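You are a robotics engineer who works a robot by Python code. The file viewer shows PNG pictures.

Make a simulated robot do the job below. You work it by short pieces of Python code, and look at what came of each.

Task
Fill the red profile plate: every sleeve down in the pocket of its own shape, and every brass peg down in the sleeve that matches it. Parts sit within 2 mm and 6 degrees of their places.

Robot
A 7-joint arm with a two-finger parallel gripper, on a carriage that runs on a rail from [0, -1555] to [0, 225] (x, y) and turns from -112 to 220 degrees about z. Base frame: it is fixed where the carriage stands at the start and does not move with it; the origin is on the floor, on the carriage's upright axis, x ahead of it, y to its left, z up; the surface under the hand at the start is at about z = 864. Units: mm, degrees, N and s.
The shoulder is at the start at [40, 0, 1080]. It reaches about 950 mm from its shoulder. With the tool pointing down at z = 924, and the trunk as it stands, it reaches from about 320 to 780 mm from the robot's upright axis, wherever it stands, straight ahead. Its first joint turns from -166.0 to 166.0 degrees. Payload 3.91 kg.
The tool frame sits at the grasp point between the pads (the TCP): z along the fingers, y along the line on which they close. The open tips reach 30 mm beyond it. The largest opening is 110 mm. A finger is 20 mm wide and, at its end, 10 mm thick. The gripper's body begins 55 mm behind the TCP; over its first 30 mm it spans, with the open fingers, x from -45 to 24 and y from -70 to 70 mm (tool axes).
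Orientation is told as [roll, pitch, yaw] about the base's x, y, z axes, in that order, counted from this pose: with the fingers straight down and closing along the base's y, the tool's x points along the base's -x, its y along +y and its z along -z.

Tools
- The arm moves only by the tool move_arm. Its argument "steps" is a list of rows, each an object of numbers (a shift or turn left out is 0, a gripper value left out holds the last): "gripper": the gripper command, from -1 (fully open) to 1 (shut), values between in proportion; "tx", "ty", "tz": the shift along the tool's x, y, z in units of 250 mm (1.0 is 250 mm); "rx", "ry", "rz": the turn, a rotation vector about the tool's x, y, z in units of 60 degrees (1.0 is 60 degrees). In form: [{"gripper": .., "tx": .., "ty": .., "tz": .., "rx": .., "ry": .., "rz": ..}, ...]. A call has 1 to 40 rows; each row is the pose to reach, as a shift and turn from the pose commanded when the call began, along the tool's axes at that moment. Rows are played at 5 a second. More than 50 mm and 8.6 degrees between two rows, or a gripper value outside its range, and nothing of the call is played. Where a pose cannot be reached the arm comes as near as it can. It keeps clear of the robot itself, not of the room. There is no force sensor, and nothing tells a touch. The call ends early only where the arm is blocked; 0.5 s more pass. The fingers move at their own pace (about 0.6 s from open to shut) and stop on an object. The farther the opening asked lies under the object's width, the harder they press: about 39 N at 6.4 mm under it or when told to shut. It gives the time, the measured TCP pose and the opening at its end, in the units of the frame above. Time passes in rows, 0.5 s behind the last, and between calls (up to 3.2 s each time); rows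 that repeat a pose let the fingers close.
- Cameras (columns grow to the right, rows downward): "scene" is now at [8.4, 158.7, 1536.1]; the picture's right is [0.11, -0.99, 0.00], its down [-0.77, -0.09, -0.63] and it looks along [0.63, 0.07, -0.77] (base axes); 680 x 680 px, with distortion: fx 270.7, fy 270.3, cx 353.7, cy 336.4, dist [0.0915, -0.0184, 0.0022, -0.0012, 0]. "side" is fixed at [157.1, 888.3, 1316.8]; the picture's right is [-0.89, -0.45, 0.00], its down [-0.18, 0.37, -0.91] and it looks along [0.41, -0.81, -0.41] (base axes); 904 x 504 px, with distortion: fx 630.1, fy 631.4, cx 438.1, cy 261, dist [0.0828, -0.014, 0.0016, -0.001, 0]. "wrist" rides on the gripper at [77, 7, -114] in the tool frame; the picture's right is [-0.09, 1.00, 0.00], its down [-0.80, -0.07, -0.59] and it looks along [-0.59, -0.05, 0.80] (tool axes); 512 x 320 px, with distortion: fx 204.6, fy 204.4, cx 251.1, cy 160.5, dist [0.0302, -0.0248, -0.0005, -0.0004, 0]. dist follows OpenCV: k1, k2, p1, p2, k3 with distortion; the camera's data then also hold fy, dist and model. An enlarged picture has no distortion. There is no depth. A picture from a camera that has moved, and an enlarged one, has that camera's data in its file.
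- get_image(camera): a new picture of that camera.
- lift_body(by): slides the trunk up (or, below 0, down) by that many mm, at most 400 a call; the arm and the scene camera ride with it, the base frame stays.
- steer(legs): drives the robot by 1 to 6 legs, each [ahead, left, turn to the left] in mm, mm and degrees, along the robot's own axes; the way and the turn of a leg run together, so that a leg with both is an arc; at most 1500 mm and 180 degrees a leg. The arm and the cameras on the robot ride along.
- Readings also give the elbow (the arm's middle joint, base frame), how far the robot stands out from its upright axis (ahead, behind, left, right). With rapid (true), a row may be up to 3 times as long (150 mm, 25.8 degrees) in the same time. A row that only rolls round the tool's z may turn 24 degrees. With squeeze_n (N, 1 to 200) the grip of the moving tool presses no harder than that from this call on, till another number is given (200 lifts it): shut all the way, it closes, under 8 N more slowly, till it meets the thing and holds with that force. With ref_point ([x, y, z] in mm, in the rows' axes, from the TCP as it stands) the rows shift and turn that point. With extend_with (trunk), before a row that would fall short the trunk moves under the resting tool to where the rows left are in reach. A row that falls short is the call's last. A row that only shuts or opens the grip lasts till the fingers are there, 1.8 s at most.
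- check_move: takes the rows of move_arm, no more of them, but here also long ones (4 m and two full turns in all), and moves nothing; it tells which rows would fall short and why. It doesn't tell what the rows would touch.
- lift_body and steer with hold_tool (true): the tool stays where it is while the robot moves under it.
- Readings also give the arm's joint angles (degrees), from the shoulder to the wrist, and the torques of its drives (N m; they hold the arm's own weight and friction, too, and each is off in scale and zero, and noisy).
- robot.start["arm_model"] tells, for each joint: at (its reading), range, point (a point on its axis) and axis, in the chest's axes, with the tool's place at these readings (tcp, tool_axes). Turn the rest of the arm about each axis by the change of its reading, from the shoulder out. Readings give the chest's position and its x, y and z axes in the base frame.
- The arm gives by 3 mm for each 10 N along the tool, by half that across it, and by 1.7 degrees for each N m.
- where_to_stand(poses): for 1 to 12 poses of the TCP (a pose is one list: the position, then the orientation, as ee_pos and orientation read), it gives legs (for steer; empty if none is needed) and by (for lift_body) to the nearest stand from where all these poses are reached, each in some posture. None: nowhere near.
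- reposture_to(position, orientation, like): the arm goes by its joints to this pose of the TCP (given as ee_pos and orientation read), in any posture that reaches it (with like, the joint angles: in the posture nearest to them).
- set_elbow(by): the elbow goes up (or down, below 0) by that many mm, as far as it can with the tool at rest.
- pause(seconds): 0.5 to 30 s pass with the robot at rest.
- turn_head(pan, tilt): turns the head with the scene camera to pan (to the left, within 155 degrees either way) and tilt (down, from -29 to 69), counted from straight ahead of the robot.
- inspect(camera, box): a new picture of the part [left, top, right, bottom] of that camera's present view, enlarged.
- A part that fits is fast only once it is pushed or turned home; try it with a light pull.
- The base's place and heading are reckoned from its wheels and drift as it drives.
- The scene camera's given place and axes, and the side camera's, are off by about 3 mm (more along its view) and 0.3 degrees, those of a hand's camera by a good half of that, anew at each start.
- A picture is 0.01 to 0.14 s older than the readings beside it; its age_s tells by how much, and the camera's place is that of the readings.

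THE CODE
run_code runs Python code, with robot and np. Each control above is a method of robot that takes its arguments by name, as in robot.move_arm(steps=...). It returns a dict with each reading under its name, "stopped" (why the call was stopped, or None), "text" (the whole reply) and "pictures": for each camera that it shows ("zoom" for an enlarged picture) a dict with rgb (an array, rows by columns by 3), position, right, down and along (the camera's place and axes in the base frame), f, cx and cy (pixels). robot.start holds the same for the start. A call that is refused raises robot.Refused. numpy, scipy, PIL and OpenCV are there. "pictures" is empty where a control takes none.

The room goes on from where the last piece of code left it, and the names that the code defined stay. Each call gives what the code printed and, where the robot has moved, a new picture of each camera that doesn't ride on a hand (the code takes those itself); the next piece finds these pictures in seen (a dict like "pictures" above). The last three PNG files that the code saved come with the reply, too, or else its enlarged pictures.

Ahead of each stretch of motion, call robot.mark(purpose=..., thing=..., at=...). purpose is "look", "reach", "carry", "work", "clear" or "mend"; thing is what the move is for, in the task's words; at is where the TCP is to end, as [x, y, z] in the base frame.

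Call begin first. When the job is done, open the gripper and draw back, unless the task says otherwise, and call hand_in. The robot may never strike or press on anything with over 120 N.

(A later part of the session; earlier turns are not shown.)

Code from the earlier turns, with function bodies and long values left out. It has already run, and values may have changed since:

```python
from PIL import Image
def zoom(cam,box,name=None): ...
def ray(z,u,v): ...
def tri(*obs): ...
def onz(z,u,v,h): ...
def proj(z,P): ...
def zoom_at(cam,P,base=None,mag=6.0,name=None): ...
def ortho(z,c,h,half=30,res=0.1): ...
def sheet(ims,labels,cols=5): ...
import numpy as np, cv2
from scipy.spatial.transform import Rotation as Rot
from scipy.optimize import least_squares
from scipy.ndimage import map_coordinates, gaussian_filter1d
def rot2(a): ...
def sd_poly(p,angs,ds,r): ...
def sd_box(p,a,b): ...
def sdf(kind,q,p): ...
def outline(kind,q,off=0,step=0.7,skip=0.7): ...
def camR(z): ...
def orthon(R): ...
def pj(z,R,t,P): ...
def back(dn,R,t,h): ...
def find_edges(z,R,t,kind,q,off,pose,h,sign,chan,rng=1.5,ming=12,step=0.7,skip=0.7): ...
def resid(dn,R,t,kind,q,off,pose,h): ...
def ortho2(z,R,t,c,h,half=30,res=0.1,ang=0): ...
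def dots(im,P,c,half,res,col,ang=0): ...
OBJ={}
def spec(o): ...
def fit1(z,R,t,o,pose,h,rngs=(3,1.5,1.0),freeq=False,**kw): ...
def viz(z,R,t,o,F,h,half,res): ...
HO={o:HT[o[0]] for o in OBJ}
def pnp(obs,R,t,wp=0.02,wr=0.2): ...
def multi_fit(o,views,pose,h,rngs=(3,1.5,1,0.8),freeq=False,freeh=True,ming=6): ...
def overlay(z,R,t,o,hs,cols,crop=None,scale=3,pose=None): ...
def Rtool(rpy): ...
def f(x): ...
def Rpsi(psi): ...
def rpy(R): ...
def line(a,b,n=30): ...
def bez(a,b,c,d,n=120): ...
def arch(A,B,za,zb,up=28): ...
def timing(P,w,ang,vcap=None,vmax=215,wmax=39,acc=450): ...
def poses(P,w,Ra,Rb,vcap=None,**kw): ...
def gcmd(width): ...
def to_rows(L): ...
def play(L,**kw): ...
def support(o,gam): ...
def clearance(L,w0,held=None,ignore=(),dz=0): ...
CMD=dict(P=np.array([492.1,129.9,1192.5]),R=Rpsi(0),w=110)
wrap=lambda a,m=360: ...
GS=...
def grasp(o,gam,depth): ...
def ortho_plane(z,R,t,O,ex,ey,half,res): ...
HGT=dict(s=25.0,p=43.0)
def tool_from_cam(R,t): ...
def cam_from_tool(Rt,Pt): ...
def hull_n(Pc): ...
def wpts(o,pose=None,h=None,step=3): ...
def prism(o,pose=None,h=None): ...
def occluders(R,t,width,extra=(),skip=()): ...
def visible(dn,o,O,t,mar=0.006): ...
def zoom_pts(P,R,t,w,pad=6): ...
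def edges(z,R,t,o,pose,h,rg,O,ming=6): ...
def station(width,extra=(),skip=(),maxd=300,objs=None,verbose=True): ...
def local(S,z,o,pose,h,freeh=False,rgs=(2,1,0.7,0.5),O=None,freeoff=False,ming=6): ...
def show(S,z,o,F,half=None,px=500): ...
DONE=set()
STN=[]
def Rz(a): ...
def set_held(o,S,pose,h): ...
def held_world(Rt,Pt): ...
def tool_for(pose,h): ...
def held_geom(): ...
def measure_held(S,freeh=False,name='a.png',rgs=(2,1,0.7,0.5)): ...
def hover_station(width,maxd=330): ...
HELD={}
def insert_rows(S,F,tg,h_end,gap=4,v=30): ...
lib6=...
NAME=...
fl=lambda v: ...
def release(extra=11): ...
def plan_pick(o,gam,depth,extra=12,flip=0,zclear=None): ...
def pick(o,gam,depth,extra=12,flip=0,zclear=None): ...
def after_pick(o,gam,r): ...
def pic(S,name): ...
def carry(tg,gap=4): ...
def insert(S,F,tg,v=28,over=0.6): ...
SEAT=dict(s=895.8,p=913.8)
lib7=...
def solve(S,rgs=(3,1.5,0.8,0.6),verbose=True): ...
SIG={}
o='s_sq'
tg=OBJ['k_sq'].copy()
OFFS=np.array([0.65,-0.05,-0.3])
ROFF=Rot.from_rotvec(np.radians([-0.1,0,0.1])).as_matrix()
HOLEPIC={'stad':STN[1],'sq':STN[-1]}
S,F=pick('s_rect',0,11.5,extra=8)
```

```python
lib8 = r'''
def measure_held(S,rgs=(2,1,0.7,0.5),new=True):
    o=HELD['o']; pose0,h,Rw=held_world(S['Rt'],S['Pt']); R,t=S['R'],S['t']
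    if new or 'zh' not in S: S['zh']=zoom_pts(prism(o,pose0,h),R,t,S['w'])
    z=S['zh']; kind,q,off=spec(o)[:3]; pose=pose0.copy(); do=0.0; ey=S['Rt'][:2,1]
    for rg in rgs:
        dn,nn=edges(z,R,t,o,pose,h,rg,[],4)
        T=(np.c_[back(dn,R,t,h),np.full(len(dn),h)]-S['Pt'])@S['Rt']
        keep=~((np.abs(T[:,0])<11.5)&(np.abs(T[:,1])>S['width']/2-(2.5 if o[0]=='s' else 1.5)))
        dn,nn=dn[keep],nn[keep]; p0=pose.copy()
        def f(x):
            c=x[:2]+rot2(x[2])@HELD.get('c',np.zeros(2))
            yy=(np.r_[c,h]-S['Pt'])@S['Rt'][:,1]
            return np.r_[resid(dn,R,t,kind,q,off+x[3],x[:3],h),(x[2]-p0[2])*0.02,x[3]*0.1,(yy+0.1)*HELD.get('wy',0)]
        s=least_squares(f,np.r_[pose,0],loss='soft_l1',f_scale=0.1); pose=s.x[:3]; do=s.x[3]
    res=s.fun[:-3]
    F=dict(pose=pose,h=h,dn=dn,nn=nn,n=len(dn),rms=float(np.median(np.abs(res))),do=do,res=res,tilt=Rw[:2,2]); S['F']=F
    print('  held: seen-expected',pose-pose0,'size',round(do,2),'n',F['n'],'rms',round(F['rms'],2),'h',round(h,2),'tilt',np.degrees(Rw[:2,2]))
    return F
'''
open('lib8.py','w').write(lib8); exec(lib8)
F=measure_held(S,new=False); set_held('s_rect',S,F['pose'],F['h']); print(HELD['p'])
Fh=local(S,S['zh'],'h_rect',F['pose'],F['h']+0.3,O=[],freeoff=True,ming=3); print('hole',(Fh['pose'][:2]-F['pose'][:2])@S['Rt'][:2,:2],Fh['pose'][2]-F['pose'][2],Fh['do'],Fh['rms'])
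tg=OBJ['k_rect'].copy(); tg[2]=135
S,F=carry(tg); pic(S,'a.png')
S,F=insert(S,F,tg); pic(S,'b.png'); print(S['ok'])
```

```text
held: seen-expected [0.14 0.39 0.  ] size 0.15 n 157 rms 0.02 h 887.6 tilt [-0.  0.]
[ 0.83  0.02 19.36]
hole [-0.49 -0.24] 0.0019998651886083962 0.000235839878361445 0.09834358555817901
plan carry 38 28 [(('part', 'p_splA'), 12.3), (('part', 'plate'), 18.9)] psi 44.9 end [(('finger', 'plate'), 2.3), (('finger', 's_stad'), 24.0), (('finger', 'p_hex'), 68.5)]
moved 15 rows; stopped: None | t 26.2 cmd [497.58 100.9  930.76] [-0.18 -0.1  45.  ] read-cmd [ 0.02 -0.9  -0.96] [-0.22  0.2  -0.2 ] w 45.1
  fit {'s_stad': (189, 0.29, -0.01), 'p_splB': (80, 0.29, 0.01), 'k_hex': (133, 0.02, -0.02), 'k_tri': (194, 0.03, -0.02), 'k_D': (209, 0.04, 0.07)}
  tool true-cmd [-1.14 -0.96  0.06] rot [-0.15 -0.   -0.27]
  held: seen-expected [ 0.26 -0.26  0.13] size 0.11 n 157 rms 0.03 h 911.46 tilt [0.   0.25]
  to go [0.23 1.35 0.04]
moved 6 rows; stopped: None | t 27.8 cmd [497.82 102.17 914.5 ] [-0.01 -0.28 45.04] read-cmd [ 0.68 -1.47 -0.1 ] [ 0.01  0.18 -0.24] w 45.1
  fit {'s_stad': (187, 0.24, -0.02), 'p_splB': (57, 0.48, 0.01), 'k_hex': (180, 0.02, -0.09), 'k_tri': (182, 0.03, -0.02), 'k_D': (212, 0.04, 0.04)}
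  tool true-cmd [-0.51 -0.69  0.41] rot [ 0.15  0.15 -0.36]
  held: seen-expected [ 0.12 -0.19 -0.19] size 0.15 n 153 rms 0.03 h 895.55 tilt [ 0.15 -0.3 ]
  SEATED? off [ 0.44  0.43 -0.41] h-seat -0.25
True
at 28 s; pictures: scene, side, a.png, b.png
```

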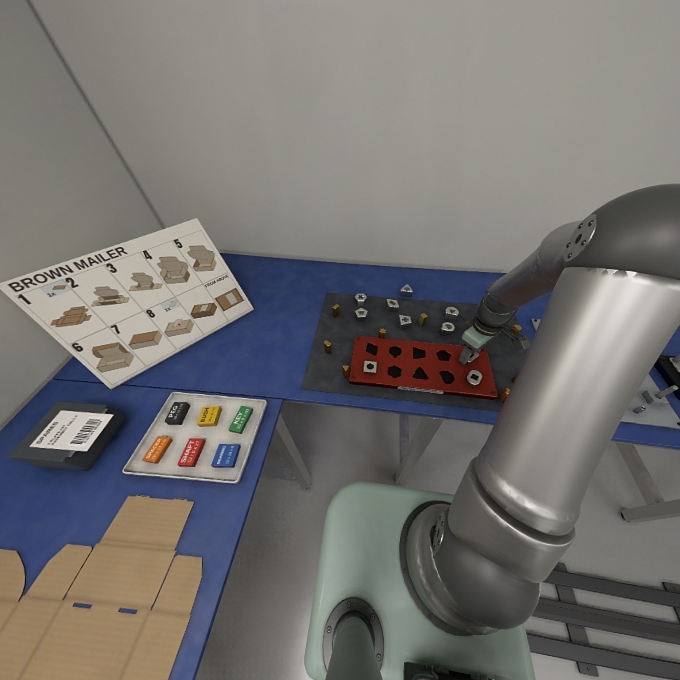

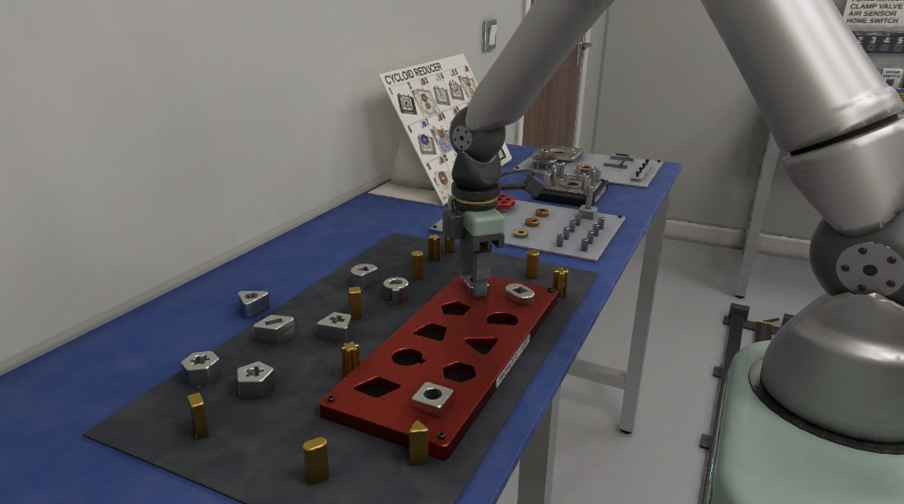

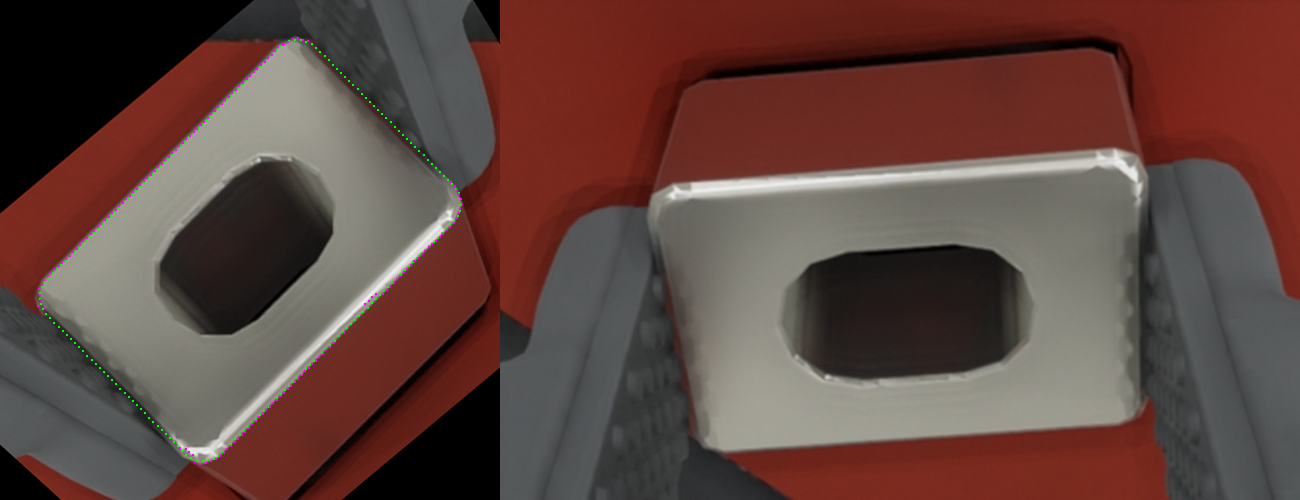

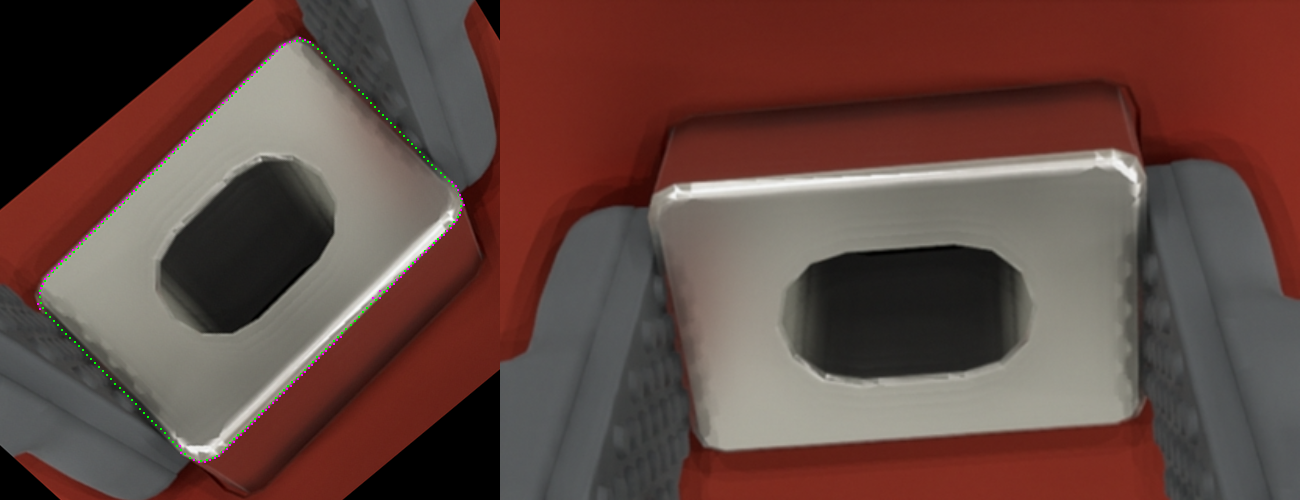

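```python
lib9 = r'''
def solve(S,rgs=(3,1.5,0.8,0.6),verbose=True):
    R,t=S['R'],S['t']; Rp=ROFF.T@S['Rc']; Pp=S['P']-OFFS
    for rg in rgs:
        O=occluders(R,t,S['width'],S['extra'],S['skip'])
        E={o:edges(z,R,t,o,OBJ[o],HO[o],rg,O)[0] for o,z in S['Z'].items()}; E={o:e for o,e in E.items() if len(e)>25}
        if 'rim' in S:
            o,z,ex=S['rim']; dn,nn=edges(z,R,t,o,OBJ[o],HO[o],min(rg,0.7),[],5)
            ok=visible(dn,o,[x for x in O if x[0]=='finger'],t)&visible(dn,o,[('held',0,hull_n((ex-t)@R))],t,mar=0.002) if len(dn) else []
            if np.sum(ok)>12: E[o]=dn[ok]
        wt={o:1/((0.04 if o[0]=='k' else SIG.get(o,0.2))*np.sqrt(max(len(E[o]),100)/3)) for o in E}; R0,t0=R,t; names=list(E); fs=max(0.1,rg/6)
        so=np.array([0.04 if 'rim' in S and o==S['rim'][0] else 0.12 for o in names]); mo=np.array([0.12 if o[0]=='s' else 0 for o in names])
        def f(x):
            R2=Rot.from_rotvec(np.radians(x[3:6])).as_matrix()@R0; t2=t0+x[:3]; out=[]
            for i,o in enumerate(names):
                kind,q,off=spec(o)[:3]; e=resid(E[o],R2,t2,kind,q,off+x[6+i],OBJ[o],HO[o])
                out.append(wt[o]*e/(1+(e/fs)**2)**0.25)
            Rt,Pt=tool_from_cam(R2,t2)
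            return np.concatenate(out+[(Pt-Pp)/[0.7,0.7,0.5],np.degrees(Rot.from_matrix(Rt@Rp.T).as_rotvec())/0.2,(x[6:]-mo)/so])
        s=least_squares(f,np.zeros(6+len(names)))
        R=Rot.from_rotvec(np.radians(s.x[3:6])).as_matrix()@R0; t=t0+s.x[:3]
    S['R'],S['t'],S['E'],S['O']=R,t,E,O; S['Rt'],S['Pt']=tool_from_cam(R,t)
    if verbose:
        print('  fit',{o:(len(E[o]),round(float(np.median(np.abs(resid(E[o],R,t,*spec(o)[:2],spec(o)[2]+s.x[6+i],OBJ[o],HO[o])))),2),round(float(s.x[6+i]),2)) for i,o in enumerate(names)})
        print('  tool true-cmd',S['Pt']-S['P'],'rot',np.degrees(Rot.from_matrix(S['Rt']@S['Rc'].T).as_rotvec()))
def use_rim(S,F,new=True):
    o=HELD['o']; k='k'+o[1:]
    ex=prism(o,F['pose'],F['h']); ex[len(ex)//2:,2]+=0.5
    z=zoom_pts(wpts(k),S['R'],S['t'],S['w']) if new else S['zh']
    S['Z'].pop(k,None); S['rim']=(k,z,ex); solve(S,rgs=(0.7,0.5))
    return measure_held(S,new=False)
def carry(tg,gap=5):
    o=HELD['o']; rim=882.7 if o[0]=='s' else 896.7
    Rt,Pt=tool_for(tg,rim+gap+HGT[o[0]]); hg=held_geom(); wd=STN[-1]['width']
    for za,up in ((22,24),(30,26),(38,28),(46,30),(54,32),(60,36)):
        path,wv=arch(CMD['P'],Pt+OFFS,CMD['P'][2]+za,Pt[2]+6,up=up)
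        L=poses(path,wv,CMD['R'],ROFF@Rt)
        c=clearance([x for x in L if 0.004<x[3]<0.98],wd,held=hg,ignore=[o])
        if c[0][1]>=8: break
    print('plan carry',za,up,c[:2],'psi',rpy(Rt)[2].round(1),'end',clearance([[Pt+OFFS-[0,0,gap+rim-870.7],Rt,None,1]],wd+11,ignore=[o])[:3])
    assert c[0][1]>=6
    robot.mark(purpose='carry',thing=NAME[o],at=fl(Pt-[0,0,gap+rim-870.7]))
    r=play(L)
    S=hover_station(r['gripper_width']); F=measure_held(S)
    if o[0]=='s':
        print('  before rim',np.array(tg)[:2]-F['pose'][:2]); F=use_rim(S,F)
    d=np.array(tg)-F['pose']; d[2]=wrap(d[2]); print('  to go',d); S['togo']=d; S['gap']=gap
    return S,F
def insert(S,F,tg,v=28,over=0.6):
    o=HELD['o']; d=S['togo']
    assert np.hypot(*d[:2])<2.5 and abs(d[2])<4 and F['rms']<0.2 and F['n']>30
    r=play(insert_rows(S,F,tg,SEAT[o[0]]-over,gap=S['gap'],v=v))
    if o[0]=='s': DONE.add('k'+o[1:])
    S=hover_station(r['gripper_width']); F=measure_held(S)
    d=F['pose']-tg; d[2]=wrap(d[2]); print('  SEATED? off',d,'h-seat',round(F['h']-SEAT[o[0]],2))
    S['ok']=np.hypot(*d[:2])<0.9 and abs(F['h']-SEAT[o[0]])<0.9 and F['rms']<0.2; S['tg']=np.array(tg); SEATPIC[o]=S
    return S,F
'''
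open('lib9.py','w').write(lib9); exec(lib9)
SEATPIC={'s_stad':STN[3],'s_sq':HOLEPIC['sq'],'s_rect':STN[-1]}
# test of the rim fit on the last hover pictures
Sx=dict(STN[-2]); Sx['Z']=dict(Sx['Z']); Fx=use_rim(Sx,Sx['F'],new=False); print('with rim: to go',tg-Fx['pose'])
release(); OBJ['s_rect'][:2]=(OBJ['s_rect'][:2]+OBJ['k_rect'][:2])/2
S,F=pick('s_D',0,11.5); pic(S,'a.png')
```

```text
fit {'s_stad': (165, 0.16, 0.11), 'p_splB': (55, 0.22, 0.01), 'k_hex': (133, 0.02, -0.02), 'k_tri': (193, 0.03, -0.02), 'k_D': (203, 0.04, 0.07), 'k_rect': (75, 0.03, 0.01)}
  tool true-cmd [-1.13 -0.93  0.03] rot [-0.14  0.   -0.26]
  held: seen-expected [ 0.24 -0.25  0.12] size 0.11 n 156 rms 0.03 h 911.43 tilt [0.   0.24]
with rim: to go [0.24 1.31 0.04]
moved 1 rows; stopped: None | t 28.4 cmd [497.82 102.17 914.5 ] [-0.01 -0.28 45.04] read-cmd [ 0.68 -1.47 -0.2 ] [ 0.01  0.08 -0.24] w 56.0
plan s_D psi 76.5 up 26 air [(('finger', 's_rect'), 10.1), (('finger', 'p_hex'), 15.0)] end [(('finger', 's_key'), 23.1), (('finger', 'p_hex'), 49.8)]
moved 11 rows; stopped: None | t 31.6 cmd [681.6  127.28 906.6 ] [-0.02  0.1  76.57] read-cmd [ 1.1  -0.58  0.9 ] [-0.08  0.    0.03] w 32.8
  fit {'s_key': (78, 0.32, 0.1), 'p_hex': (45, 0.5, 0.02), 'k_rh': (66, 0.04, -0.02), 'k_key': (135, 0.07, -0.03), 'k_trap': (136, 0.03, 0.24)}
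  tool true-cmd [-0.17  0.54 -0.49] rot [ 0.27  0.04 -0.03]
  held: seen-expected [ 0.85  1.2  -0.96] size -0.09 n 125 rms 0.07 h 887.6 tilt [ 0. -0.]
  in tool [-0.74  4.28 18.51] closing angle err -1.03 width 32.8 expected 33.4
at 32 s; pictures: scene, side, a.png
```

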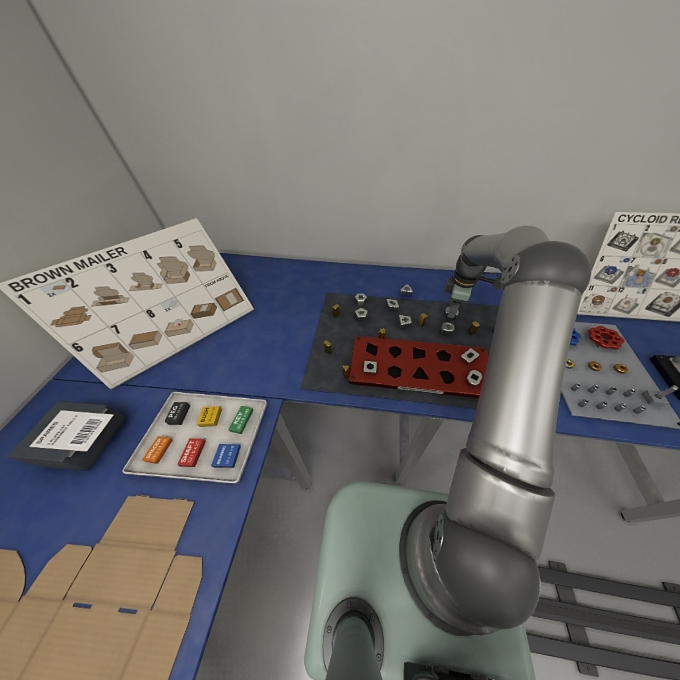

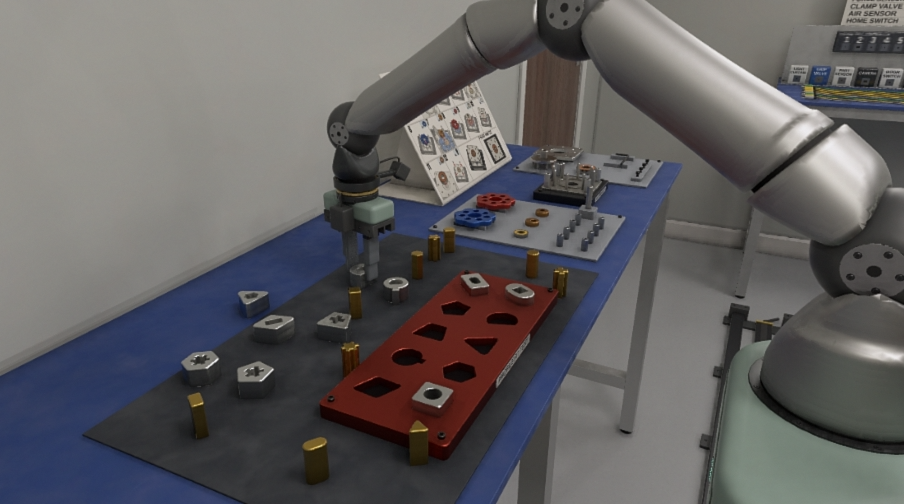

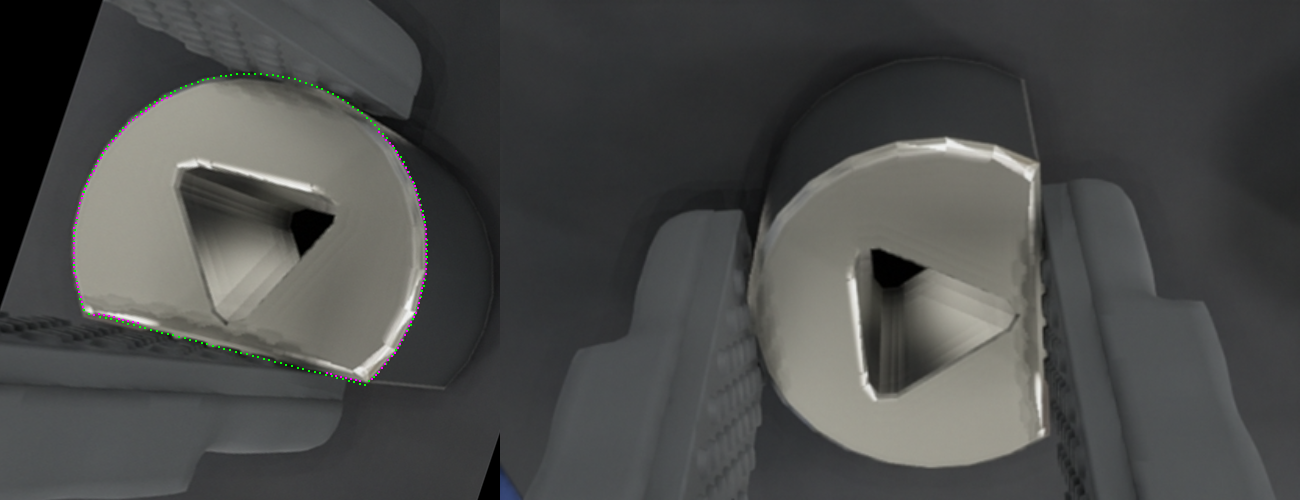

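```python
lib9=lib9.replace("wt={o:1/((0.04 if o[0]=='k' else SIG.get(o,0.2))*np.sqrt(max(len(E[o]),100)/3)) for o in E}",
 "far={o:max(1,np.linalg.norm(np.r_[OBJ[o][:2],HO[o]]-t)/(t[2]-HO[o])/1.25)**3 for o in E}; wt={o:1/(np.hypot(0.05*far[o],0 if o[0]=='k' else SIG.get(o,0.2))*np.sqrt(max(len(E[o]),100)/3)) for o in E}").replace("[0.7,0.7,0.5]","[0.7,0.7,S.get('sz',0.3)]")
lib9=lib9.replace("S=hover_station(r['gripper_width']); F=measure_held(S)\n    d=F['pose']-tg","S=hover_station(r['gripper_width'],sz=5); F=measure_held(S)\n    d=F['pose']-tg")
lib9+=r'''
def station(width,extra=(),skip=(),maxd=300,objs=None,verbose=True,sz=0.3):
    w=robot.get_image(camera='wrist')['pictures']['wrist']
    R,t=cam_from_tool(ROFF.T@CMD['R'],CMD['P']-OFFS)
    O=occluders(R,t,width,extra,skip); Z={}
    for o in (objs or OBJ):
        if o in skip or o in DONE: continue
        P=wpts(o); Pc=(P-t)@R
        if Pc[:,2].min()<50 or np.linalg.norm(P.mean(0)-t)>maxd: continue
        dn=Pc/Pc[:,2:3]; ok=visible(dn,o,O,t)&(np.abs(dn[:,0])<1.2)&(np.abs(dn[:,1])<0.77)
        if ok.mean()>0.35: Z[o]=zoom_pts(P[(np.abs(dn[:,0])<1.25)&(np.abs(dn[:,1])<0.79)],R,t,w)
    S=dict(w=w,Z=Z,width=width,extra=extra,skip=skip,P=CMD['P'].copy(),Rc=CMD['R'].copy(),R=R,t=t,sz=sz,OBJ={o:OBJ[o].copy() for o in Z},HO={o:HO[o] for o in Z})
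    solve(S,verbose=verbose); STN.append(S); return S
def hover_station(width,maxd=330,sz=0.4):
    o=HELD['o']; pose,h,_=held_world(CMD['R'],CMD['P']-OFFS)
    kind,q=spec(o)[:2]; p,_=outline(kind,q,1.2,3,0); p=p@rot2(pose[2]).T+pose[:2]
    ex=np.vstack([np.c_[p,np.full(len(p),h+1)],np.c_[p,np.full(len(p),h-HGT[o[0]]-1)]])
    return station(width,maxd=maxd,skip=[o],extra=[ex],sz=sz)
'''
open('lib9.py','w').write(lib9); exec(lib9)
solve(S); o='s_D'
set_held(o,S,OBJ[o],HO[o]); F=measure_held(S,new=False); set_held(o,S,F['pose'],F['h']); print(HELD['p'],wrap(F['pose'][2]-90-rpy(S['Rt'])[2],180))
Fh=local(S,S['zh'],'h_D',np.r_[F['pose'][:2]+rot2(F['pose'][2])@[-2,0],F['pose'][2]+180],F['h']+0.3,O=[],freeoff=True,ming=3); print('hole',(Fh['pose'][:2]-F['pose'][:2])@rot2(F['pose'][2]),Fh['pose'][2]-F['pose'][2],Fh['do'],Fh['rms'])
Image.fromarray(np.hstack([show(S,S['zh'],o,F,24,800),show(S,S['zh'],'h_D',Fh,14,800)])).save('a.png')
```

```text
fit {'s_key': (166, 0.3, 0.09), 'p_hex': (74, 0.05, 0.01), 'k_rh': (64, 0.04, -0.0), 'k_key': (135, 0.08, -0.0), 'k_trap': (137, 0.09, 0.01)}
  tool true-cmd [ 0.12 -0.76  0.23] rot [ 0.24  0.01 -0.11]
  held: seen-expected [ 1.24  0.31 -1.49] size 0.01 n 131 rms 0.07 h 887.6 tilt [ 0. -0.]
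[-1.15  4.3  19.23] -1.4740530161350733
hole [-1.82 -0.73] 181.37131729193098 0.0529873009844863 0.05207259948729148
at 32 s; pictures: a.png
```

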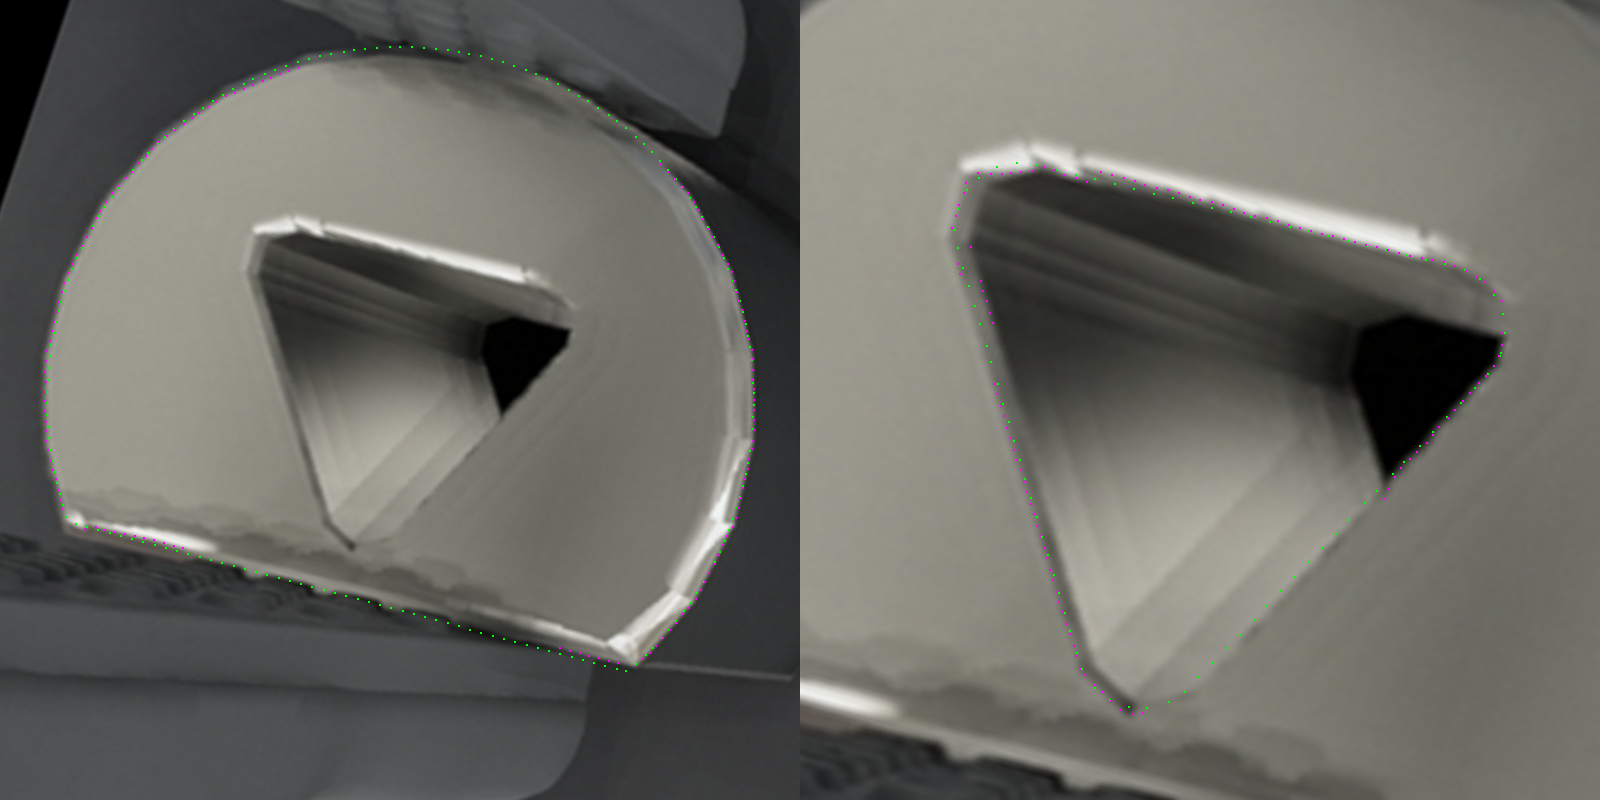

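```python
ims=[]
for o in ('s_sq','s_stad','s_rect'):
    Sx=SEATPIC[o]; Fx=Sx.get('F'); psi=rpy(Sx['Rt'])[2]
    im=ortho2(Sx['zh'],Sx['R'],Sx['t'],Fx['pose'],Fx['h']+1.0,27,0.06,ang=psi)[:,200:700].copy()
    n=im.shape[0]
    for x in range(-25,26,1):
        i=int(round((n-1)/2-x/0.06)); im[i,240:(262 if x%5==0 else 250)]=(0,255,0)
    ims.append(im)
    pr=im[:,265:275].astype(float).mean((1,2)); g=gaussian_filter1d(pr,1.5,order=1); xs=((n-1)/2-np.arange(n))*0.06
    from scipy.signal import find_peaks
    pk=find_peaks(np.abs(g),height=1.2)[0]; print(o,[(round(xs[i],2),round(g[i],1)) for i in pk])
Image.fromarray(np.hstack(ims)).save('a.png')
```

```text
s_sq [(np.float64(24.27), np.float64(14.7)), (np.float64(17.43), np.float64(-1.6)), (np.float64(16.89), np.float64(16.4)), (np.float64(16.41), np.float64(-1.8)), (np.float64(10.71), np.float64(4.2)), (np.float64(9.99), np.float64(-22.6)), (np.float64(-4.35), np.float64(-1.3)), (np.float64(-10.17), np.float64(18.5)), (np.float64(-10.59), np.float64(-2.1)), (np.float64(-16.53), np.float64(4.3)), (np.float64(-17.67), np.float64(1.5)), (np.float64(-18.03), np.float64(-15.4)), (np.float64(-24.09), np.float64(1.5))]
s_stad [(np.float64(26.31), np.float64(-1.2)), (np.float64(22.95), np.float64(13.7)), (np.float64(9.39), np.float64(5.3)), (np.float64(8.73), np.float64(-17.5)), (np.float64(-5.19), np.float64(-2.0)), (np.float64(-8.73), np.float64(16.9)), (np.float64(-9.21), np.float64(-2.4)), (np.float64(-22.23), np.float64(11.0)), (np.float64(-22.83), np.float64(-16.0)), (np.float64(-23.37), np.float64(-2.9)), (np.float64(-23.67), np.float64(3.1)), (np.float64(-24.09), np.float64(-11.6))]
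s_rect [(np.float64(22.05), np.float64(15.6)), (np.float64(14.25), np.float64(12.5)), (np.float64(7.95), np.float64(2.3)), (np.float64(6.93), np.float64(-12.6)), (np.float64(-6.57), np.float64(-4.2)), (np.float64(-7.11), np.float64(19.9)), (np.float64(-7.59), np.float64(-1.6)), (np.float64(-8.49), np.float64(1.3)), (np.float64(-13.71), np.float64(8.5)), (np.float64(-14.31), np.float64(7.6)), (np.float64(-14.67), np.float64(-20.8)), (np.float64(-15.03), np.float64(2.8)), (np.float64(-15.39), np.float64(-14.0)), (np.float64(-21.69), np.float64(2.8))]
at 32 s; pictures: a.png
```

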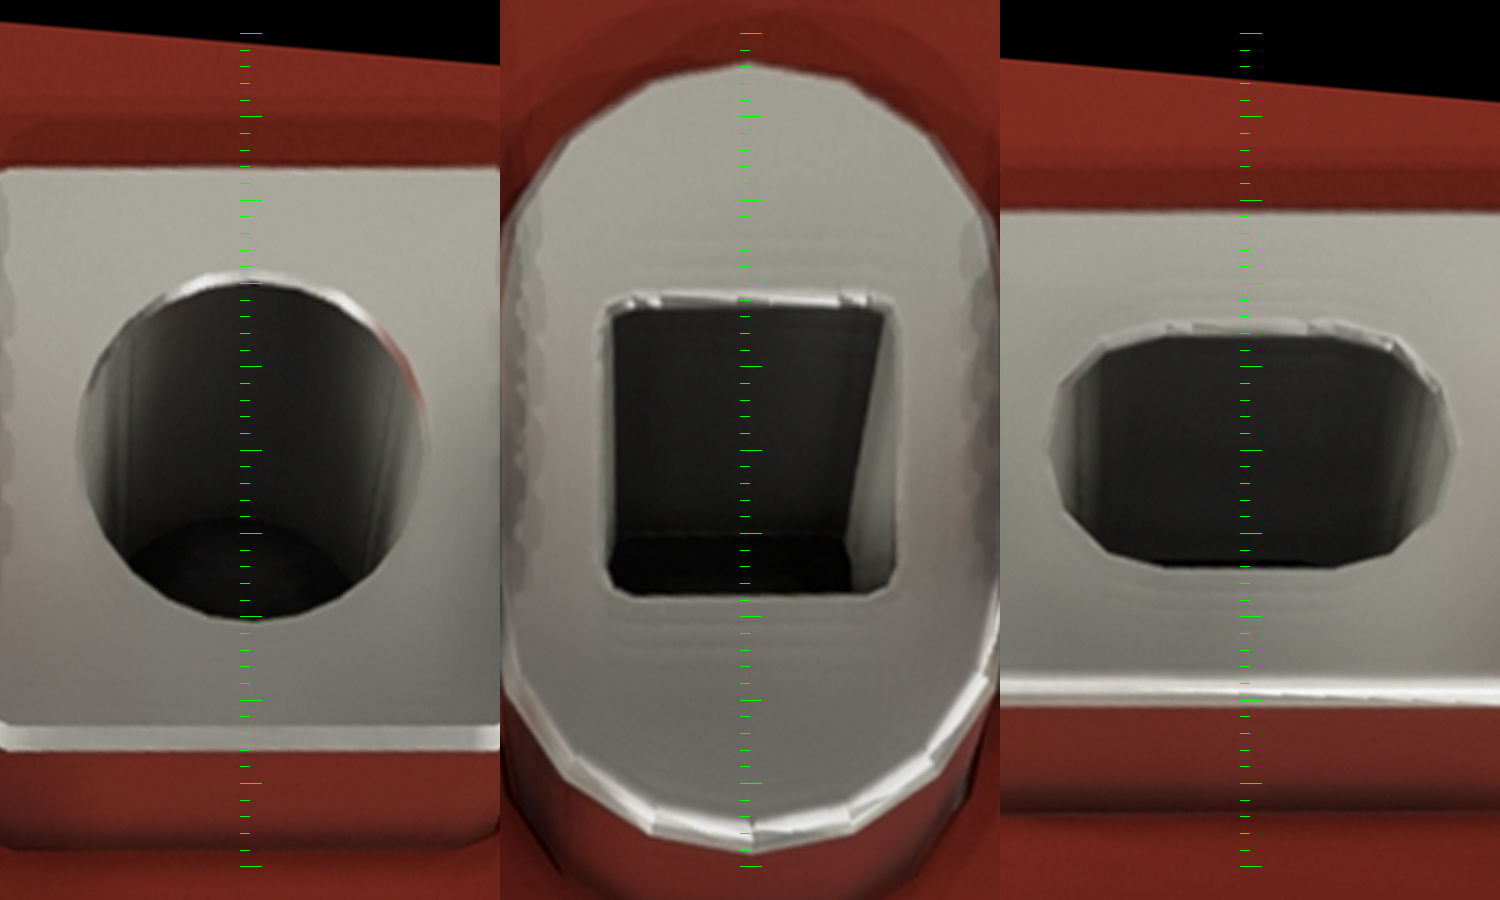

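```python
lib8 = r'''
def cham(dn,nn,R,e,c=1.0):
    """an edge is either the chamfer's lower edge or the rim of the flat top"""
    d=dn@R.T; tt=np.sum(d[:,:2]*nn,1)/d[:,2]; wdt=c*np.clip(1+tt,0,3)
    return np.where(tt<-0.4,wdt,np.where(e<-wdt/2,wdt,0))
def measure_held(S,rgs=(2,1.3,1.2,1.2),new=True):
    o=HELD['o']; pose0,h,Rw=held_world(S['Rt'],S['Pt']); R,t=S['R'],S['t']
    if new or 'zh' not in S: S['zh']=zoom_pts(prism(o,pose0,h),R,t,S['w'])
    z=S['zh']; kind,q,off=spec(o)[:3]; pose=pose0.copy(); do=0.2 if o[0]=='s' else 0.0
    gam=GAM[o]; cg=support(o,gam)[1]; psi=rpy(S['Rt'])[2]; sa=1e3 if o in('s_key','p_rnd') else 0.25
    for it,rg in enumerate(rgs):
        dn,nn=edges(z,R,t,o,pose,h,rg,[],4)
        T=(np.c_[back(dn,R,t,h),np.full(len(dn),h)]-S['Pt'])@S['Rt']
        keep=~((np.abs(T[:,0])<11.5)&(np.abs(T[:,1])>S['width']/2-(2.5 if o[0]=='s' else 1.2)))
        dn,nn=dn[keep],nn[keep]; p0=pose.copy()
        e=resid(dn,R,t,kind,q,off+do,pose,h); ch=cham(dn,nn,R,e if it else 0*e,CHM[o[0]])
        def f(x):
            c=x[:2]+rot2(x[2])@cg; yy=(np.r_[c,h]-S['Pt'])@S['Rt'][:,1]
            e=resid(dn,R,t,kind,q,off+x[3],x[:3],h)+ch
            return np.r_[e/(1+(e/0.1)**2)**0.25/(0.08*np.sqrt(len(e)/3)),(x[2]-p0[2])*0.02,x[3]*0.1,(yy+0.05)/0.2,wrap(x[2]+gam-90-psi-0.1,180)/sa]
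        s=least_squares(f,np.r_[pose,do]); pose=s.x[:3]; do=s.x[3]
    res=resid(dn,R,t,kind,q,off+do,pose,h)+ch
    F=dict(pose=pose,h=h,dn=dn,nn=nn,n=len(dn),rms=float(np.median(np.abs(res))),do=do,res=res,tilt=Rw[:2,2]); S['F']=F
    print('  held: seen-expected',pose-pose0,'size',round(do,2),'n',F['n'],'rms',round(F['rms'],2),'h',round(h,2),'tilt',np.degrees(Rw[:2,2]),'y,ang in grip',s.fun[-2]*0.2,round(wrap(pose[2]+gam-90-psi,180),2))
    return F
'''
open('lib8.py','w').write(lib8); exec(lib8)
CHM=dict(s=1.0,p=0.8); GAM={'s_'+n:g[0] for n,g in GS.items()}
o='s_D'; set_held(o,S,OBJ[o],HO[o]); F=measure_held(S,new=False); set_held(o,S,F['pose'],F['h']); print(HELD['p'])
tg=OBJ['k_D'].copy()
S,F=carry(tg); pic(S,'a.png')
S,F=insert(S,F,tg); pic(S,'b.png'); print(S['ok'])
```

```text
held: seen-expected [1.15 0.5  0.12] size 0.21 n 130 rms 0.03 h 887.6 tilt [ 0. -0.] y,ang in grip -0.025481230498758084 0.13
[-1.32  4.43 19.23]
plan carry 22 24 [(('part', 's_key'), 13.0), (('part', 's_rect'), 13.7)] psi 19.9 end [(('finger', 'plate'), 2.2), (('finger', 's_stad'), 13.0), (('finger', 's_rect'), 40.0)]
moved 12 rows; stopped: None | t 34.4 cmd [425.28 165.71 931.63] [-0.06 -0.1  19.97] read-cmd [-0.98  0.09  1.37] [-0.04  0.3   0.03] w 32.8
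  fit {'s_sq': (166, 0.21, 0.13), 's_stad': (201, 0.24, 0.1), 's_rect': (143, 0.21, 0.15), 'p_cross': (163, 0.13, -0.01), 'k_hex': (220, 0.02, -0.06), 'k_tri': (223, 0.03, 0.06)}
  tool true-cmd [-0.86 -1.17  0.2 ] rot [-0.07  0.1  -0.11]
  held: seen-expected [ 0.   -0.02 -0.02] size 0.2 n 135 rms 0.05 h 912.59 tilt [0.1  0.17] y,ang in grip -0.04507720538126596 0.11
  before rim [0.24 1.29]
  fit {'s_sq': (81, 0.12, 0.13), 's_stad': (206, 0.09, 0.12), 's_rect': (132, 0.12, 0.13), 'p_cross': (112, 0.19, -0.03), 'k_hex': (220, 0.03, -0.07), 'k_tri': (212, 0.06, 0.06), 'k_D': (57, 0.07, 0.02)}
  tool true-cmd [-0.58 -1.1   0.05] rot [-0.05  0.14 -0.02]
  held: seen-expected [ 0.   -0.02 -0.02] size 0.2 n 135 rms 0.05 h 912.44 tilt [0.14 0.15] y,ang in grip -0.04359843774299765 0.11
  to go [-0.01  1.22 -0.05]
moved 6 rows; stopped: None | t 35.8 cmd [425.21 166.88 914.38] [ 0.04 -0.28 19.91] read-cmd [-1.51 -0.28  0.42] [ 0.06 -0.22 -0.01] w 32.8
  fit {'s_sq': (162, 0.3, 0.13), 's_stad': (200, 0.14, 0.13), 's_rect': (105, 0.12, 0.16), 'p_cross': (138, 0.19, 0.01), 'k_hex': (163, 0.02, -0.08), 'k_tri': (222, 0.04, 0.04)}
  tool true-cmd [-0.96 -1.16  1.68] rot [ 0.22 -0.06 -0.04]
  held: seen-expected [ 0.02  0.01 -0.04] size 0.27 n 133 rms 0.06 h 896.85 tilt [-0.19 -0.28] y,ang in grip -0.021752596609047145 0.09
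  SEATED? off [-0.29  0.07 -0.04] h-seat 1.05
False
at 36 s; pictures: scene, side, a.png, b.png
```

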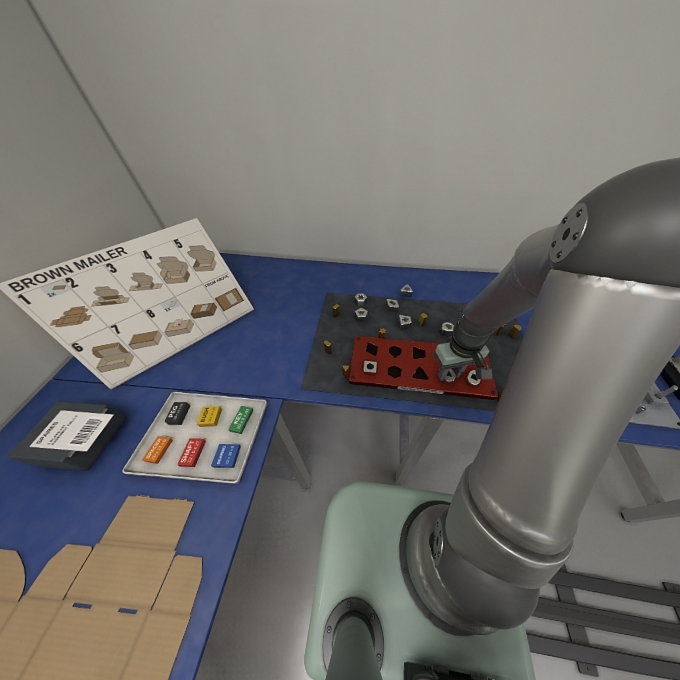

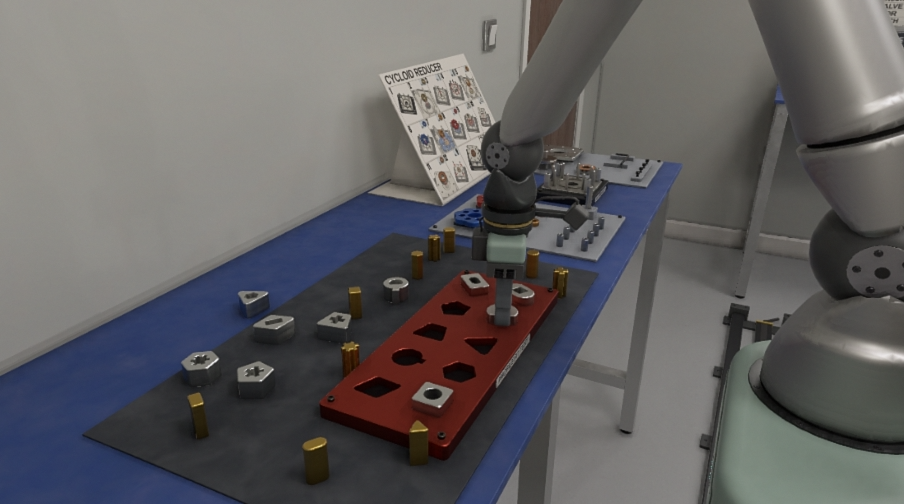

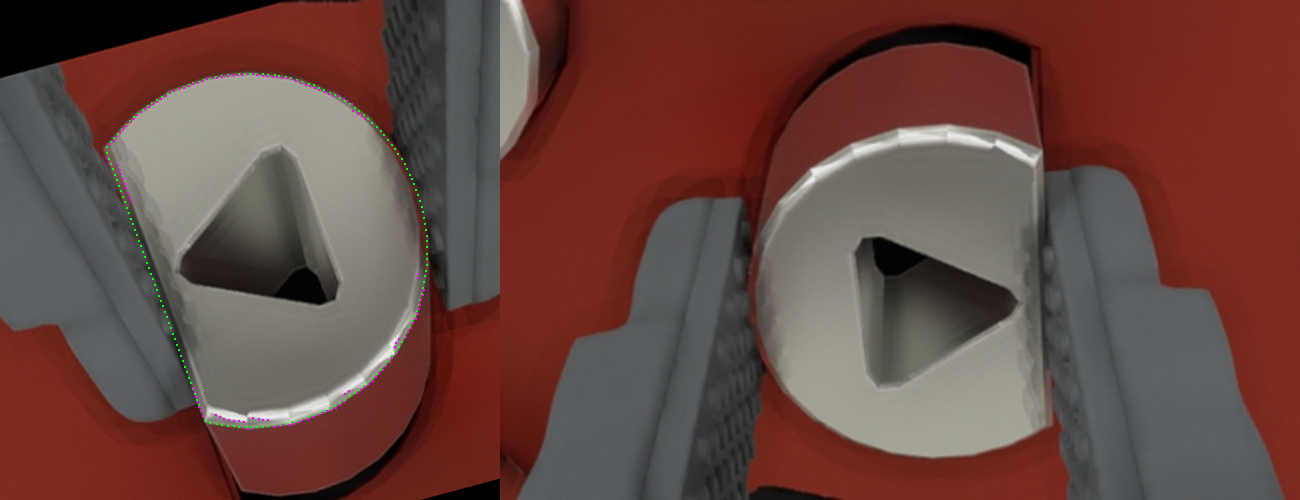

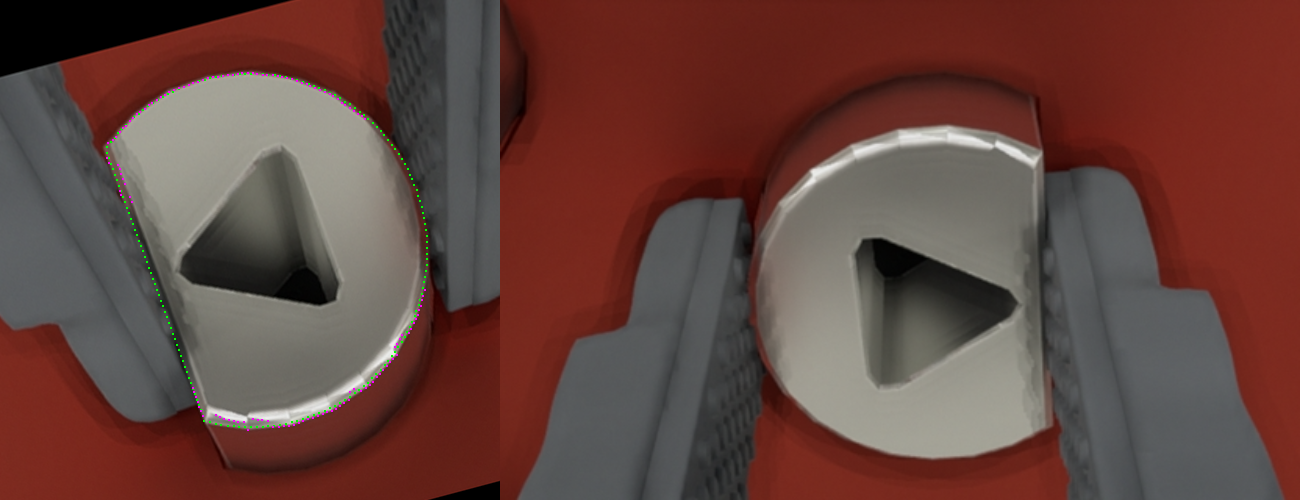

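```python
lib10 = r'''
DO=dict(s=0.22,k=0.0,p=0.05)
def solve(S,rgs=(3,1.5,0.8,0.6),verbose=True):
    R,t=S['R'],S['t']; Rp=ROFF.T@S['Rc']; Pp=S['P']-offs(S['P'],S['Rc'])
    for it,rg in enumerate(rgs):
        O=occluders(R,t,S['width'],S['extra'],S['skip'])
        EN={o:edges(z,R,t,o,OBJ[o],HO[o],rg,O) for o,z in S['Z'].items()}; EN={o:e for o,e in EN.items() if len(e[0])>25}
        if 'rim' in S:
            o,z,ex=S['rim']; dn,nn=edges(z,R,t,o,OBJ[o],HO[o],min(rg,0.7),[],5)
            ok=visible(dn,o,[x for x in O if x[0]=='finger'],t)&visible(dn,o,[('held',0,hull_n((ex-t)@R))],t,mar=0.002) if len(dn) else []
            if np.sum(ok)>12: EN[o]=(dn[ok],nn[ok])
        E={o:e[0] for o,e in EN.items()}; names=list(E)
        C={o:0 if o[0]=='k' else cham(*EN[o],R,resid(E[o],R,t,*spec(o)[:2],DO[o[0]],OBJ[o],HO[o])*(rg<2),CHM[o[0]]) for o in E}
        far={o:max(1,np.linalg.norm(np.r_[OBJ[o][:2],HO[o]]-t)/(t[2]-HO[o])/1.25)**3 for o in E}
        wt={o:1/(np.hypot(0.05*far[o],0 if o[0]=='k' else S.get('sig',{}).get(o,0.2))*np.sqrt(max(len(E[o]),100)/3)) for o in E}; R0,t0=R,t; fs=max(0.1,rg/6)
        so=np.array([0.04 if 'rim' in S and o==S['rim'][0] else 0.1 for o in names]); mo=np.array([DO[o[0]] for o in names])
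        def ee(x,R2,t2,i,o):
            kind,q,off=spec(o)[:3]; return resid(E[o],R2,t2,kind,q,off+x[6+i],OBJ[o],HO[o])+C[o]
        def f(x):
            R2=Rot.from_rotvec(np.radians(x[3:6])).as_matrix()@R0; t2=t0+x[:3]; out=[]
            for i,o in enumerate(names):
                e=ee(x,R2,t2,i,o); out.append(wt[o]*e/(1+(e/fs)**2)**0.25)
            Rt,Pt=tool_from_cam(R2,t2)
            return np.concatenate(out+[(Pt-Pp)/[0.7,0.7,S.get('sz',0.3)],np.degrees(Rot.from_matrix(Rt@Rp.T).as_rotvec())/0.2,(x[6:]-mo)/so])
        s=least_squares(f,np.r_[np.zeros(6),mo])
        R=Rot.from_rotvec(np.radians(s.x[3:6])).as_matrix()@R0; t=t0+s.x[:3]
    S['R'],S['t'],S['E'],S['O']=R,t,E,O; S['Rt'],S['Pt']=tool_from_cam(R,t)
    if verbose:
        print('  fit',{o:(len(E[o]),round(float(np.median(np.abs(ee(s.x,R,t,i,o)))),2),round(float(s.x[6+i]),2)) for i,o in enumerate(names)})
        print('  tool true-cmd',S['Pt']-S['P'],'rot',np.degrees(Rot.from_matrix(S['Rt']@S['Rc'].T).as_rotvec()))
def Amat(P,R):
    d=(P[:2]-[500,240])/200
    return np.array([[1,0,-d[1],d[0],R[0,0],R[0,1]],[0,1,d[0],d[1],R[1,0],R[1,1]]])
def offs(P,R): return -np.r_[Amat(P,R)@EM,0.25]
def fit_offsets():
    global EM,ROFF
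    U=[S for S in STN if S.get('sz',0.3)<1 and not S.get('seated')]
    A=np.vstack([Amat(S['P'],S['Rc']) for S in U]); b=np.concatenate([(S['Pt']-S['P'])[:2] for S in U])
    EM=np.linalg.solve(A.T@A+0.1*np.eye(6),A.T@b)
    rv=np.mean([Rot.from_matrix(S['Rt']@S['Rc'].T).as_rotvec() for S in U],0); ROFF=Rot.from_rotvec(-rv).as_matrix()
    print('offset model',EM,'rms',np.std(A@EM-b).round(2),np.degrees(rv))
def free_part(S,o,pose,h,freeh=True,z=None,rgs=(1.5,1.2,1.2)):
    R,t=S['R'],S['t']; kind,q,off=spec(o)[:3]; pose=np.array(pose,float); do=DO[o[0]]
    if z is None: z=zoom_pts(wpts(o,pose,h),R,t,S['w'])
    for it,rg in enumerate(rgs):
        dn,nn=edges(z,R,t,o,pose,h,rg,[x for x in S['O'] if x[0] not in (o,'finger','held')],4)
        ch=cham(dn,nn,R,resid(dn,R,t,kind,q,off+do,pose,h)*(it>0),CHM[o[0]]); p0=pose.copy(); h0=h
        def f(x):
            e=resid(dn,R,t,kind,q,off+x[3],x[:3],h)+ch
            return np.r_[e/(1+(e/0.1)**2)**0.25,(x[2]-p0[2])*0.02,x[3]*0.01]
        s=least_squares(f,np.r_[pose,do]); pose=s.x[:3]; do=s.x[3]
    res=resid(dn,R,t,kind,q,off+do,pose,h)+ch
    return dict(pose=pose,h=h,dn=dn,nn=nn,n=len(dn),rms=float(np.median(np.abs(res))),do=do,z=z)
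def release(extra=11,check=True):
    o=HELD['o']; S0_=STN[-1]; F=S0_['F']; wd=S0_['width']+extra; tg=S0_['tg']
    d=F['pose']-tg; d[2]=wrap(d[2]); OBJ[o]=tg+0.4*d; HO[o]=SEAT[o[0]]
    robot.mark(purpose='clear',thing=NAME[o],at=fl(CMD['P']))
    r=play([[CMD['P'].copy(),CMD['R'],wd,1]])
    HELD.clear(); HELD['last']=o
    if check:
        S=station(r['gripper_width'],maxd=330,skip=[o],extra=[prism(o)],sz=0.6); S['seated']=True
        F=free_part(S,o,OBJ[o],HO[o]); d=F['pose']-tg; d[2]=wrap(d[2]); S['Ffree']=F; FREEPIC[o]=S
        print('  released',o,'off',d,'size',round(F['do'],2),'rms',round(F['rms'],2),F['n'])
        assert np.hypot(*d[:2])<1.0
    return r
'''
open('lib10.py','w').write(lib10); exec(lib10)
# planners use the place-dependent offset
lib6=lib6.replace("path,wv=arch(CMD['P'],P+OFFS,za,zb,up=up)","path,wv=arch(CMD['P'],P+offs(P,Rpsi(psi)),za,zb,up=up)")
lib9=lib9.replace("path,wv=arch(CMD['P'],Pt+OFFS,","path,wv=arch(CMD['P'],Pt+offs(Pt,Rt),").replace("CMD['P']-OFFS","CMD['P']-offs(CMD['P'],CMD['R'])")
for nm in ('lib6','lib9','lib8','lib10'): open(nm+'.py','w').write(globals()[nm]); exec(globals()[nm])
FREEPIC={}
for i in (3,6,9,12): STN[i]['seated']=True
print([ (i,S_['P'].round(0).tolist()) for i,S_ in enumerate(STN)])
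fit_offsets(); OFFS=np.array([0.5,0.2,-0.25])
release()
S=STN[-1]; Image.fromarray(np.hstack([show(S,S['Ffree']['z'],'s_D',S['Ffree']),cv2.resize(S['Ffree']['z']['rgb'],(800,500))])).save('a.png')
```

```text
[(0, [533.0, 9.0, 932.0]), (1, [533.0, 9.0, 906.0]), (2, [425.0, 101.0, 930.0]), (3, [425.0, 100.0, 914.0]), (4, [679.0, -23.0, 907.0]), (5, [424.0, 380.0, 931.0]), (6, [424.0, 380.0, 914.0]), (7, [543.0, 477.0, 907.0]), (8, [498.0, 101.0, 931.0]), (9, [498.0, 102.0, 915.0]), (10, [682.0, 127.0, 907.0]), (11, [425.0, 166.0, 932.0]), (12, [425.0, 167.0, 914.0])]
offset model [ 0.25 -0.14 -0.31  0.1   0.8   0.05] rms 0.31 [ 0.05 -0.   -0.13]
moved 1 rows; stopped: None | t 36.4 cmd [425.21 166.88 914.38] [ 0.04 -0.28 19.91] read-cmd [-1.11 -1.08  0.62] [-0.04  0.08  0.09] w 43.7
  fit {'s_sq': (164, 0.13, 0.23), 's_stad': (200, 0.07, 0.22), 's_rect': (90, 0.06, 0.23), 'p_cross': (103, 0.14, 0.07), 'k_hex': (154, 0.03, -0.07), 'k_tri': (173, 0.03, 0.03)}
  tool true-cmd [-0.88 -1.11  0.11] rot [ 0.19 -0.01 -0.03]
  released s_D off [0.12 0.19 0.16] size 0.21 rms 0.04 208
at 36 s; pictures: scene, side, a.png
```

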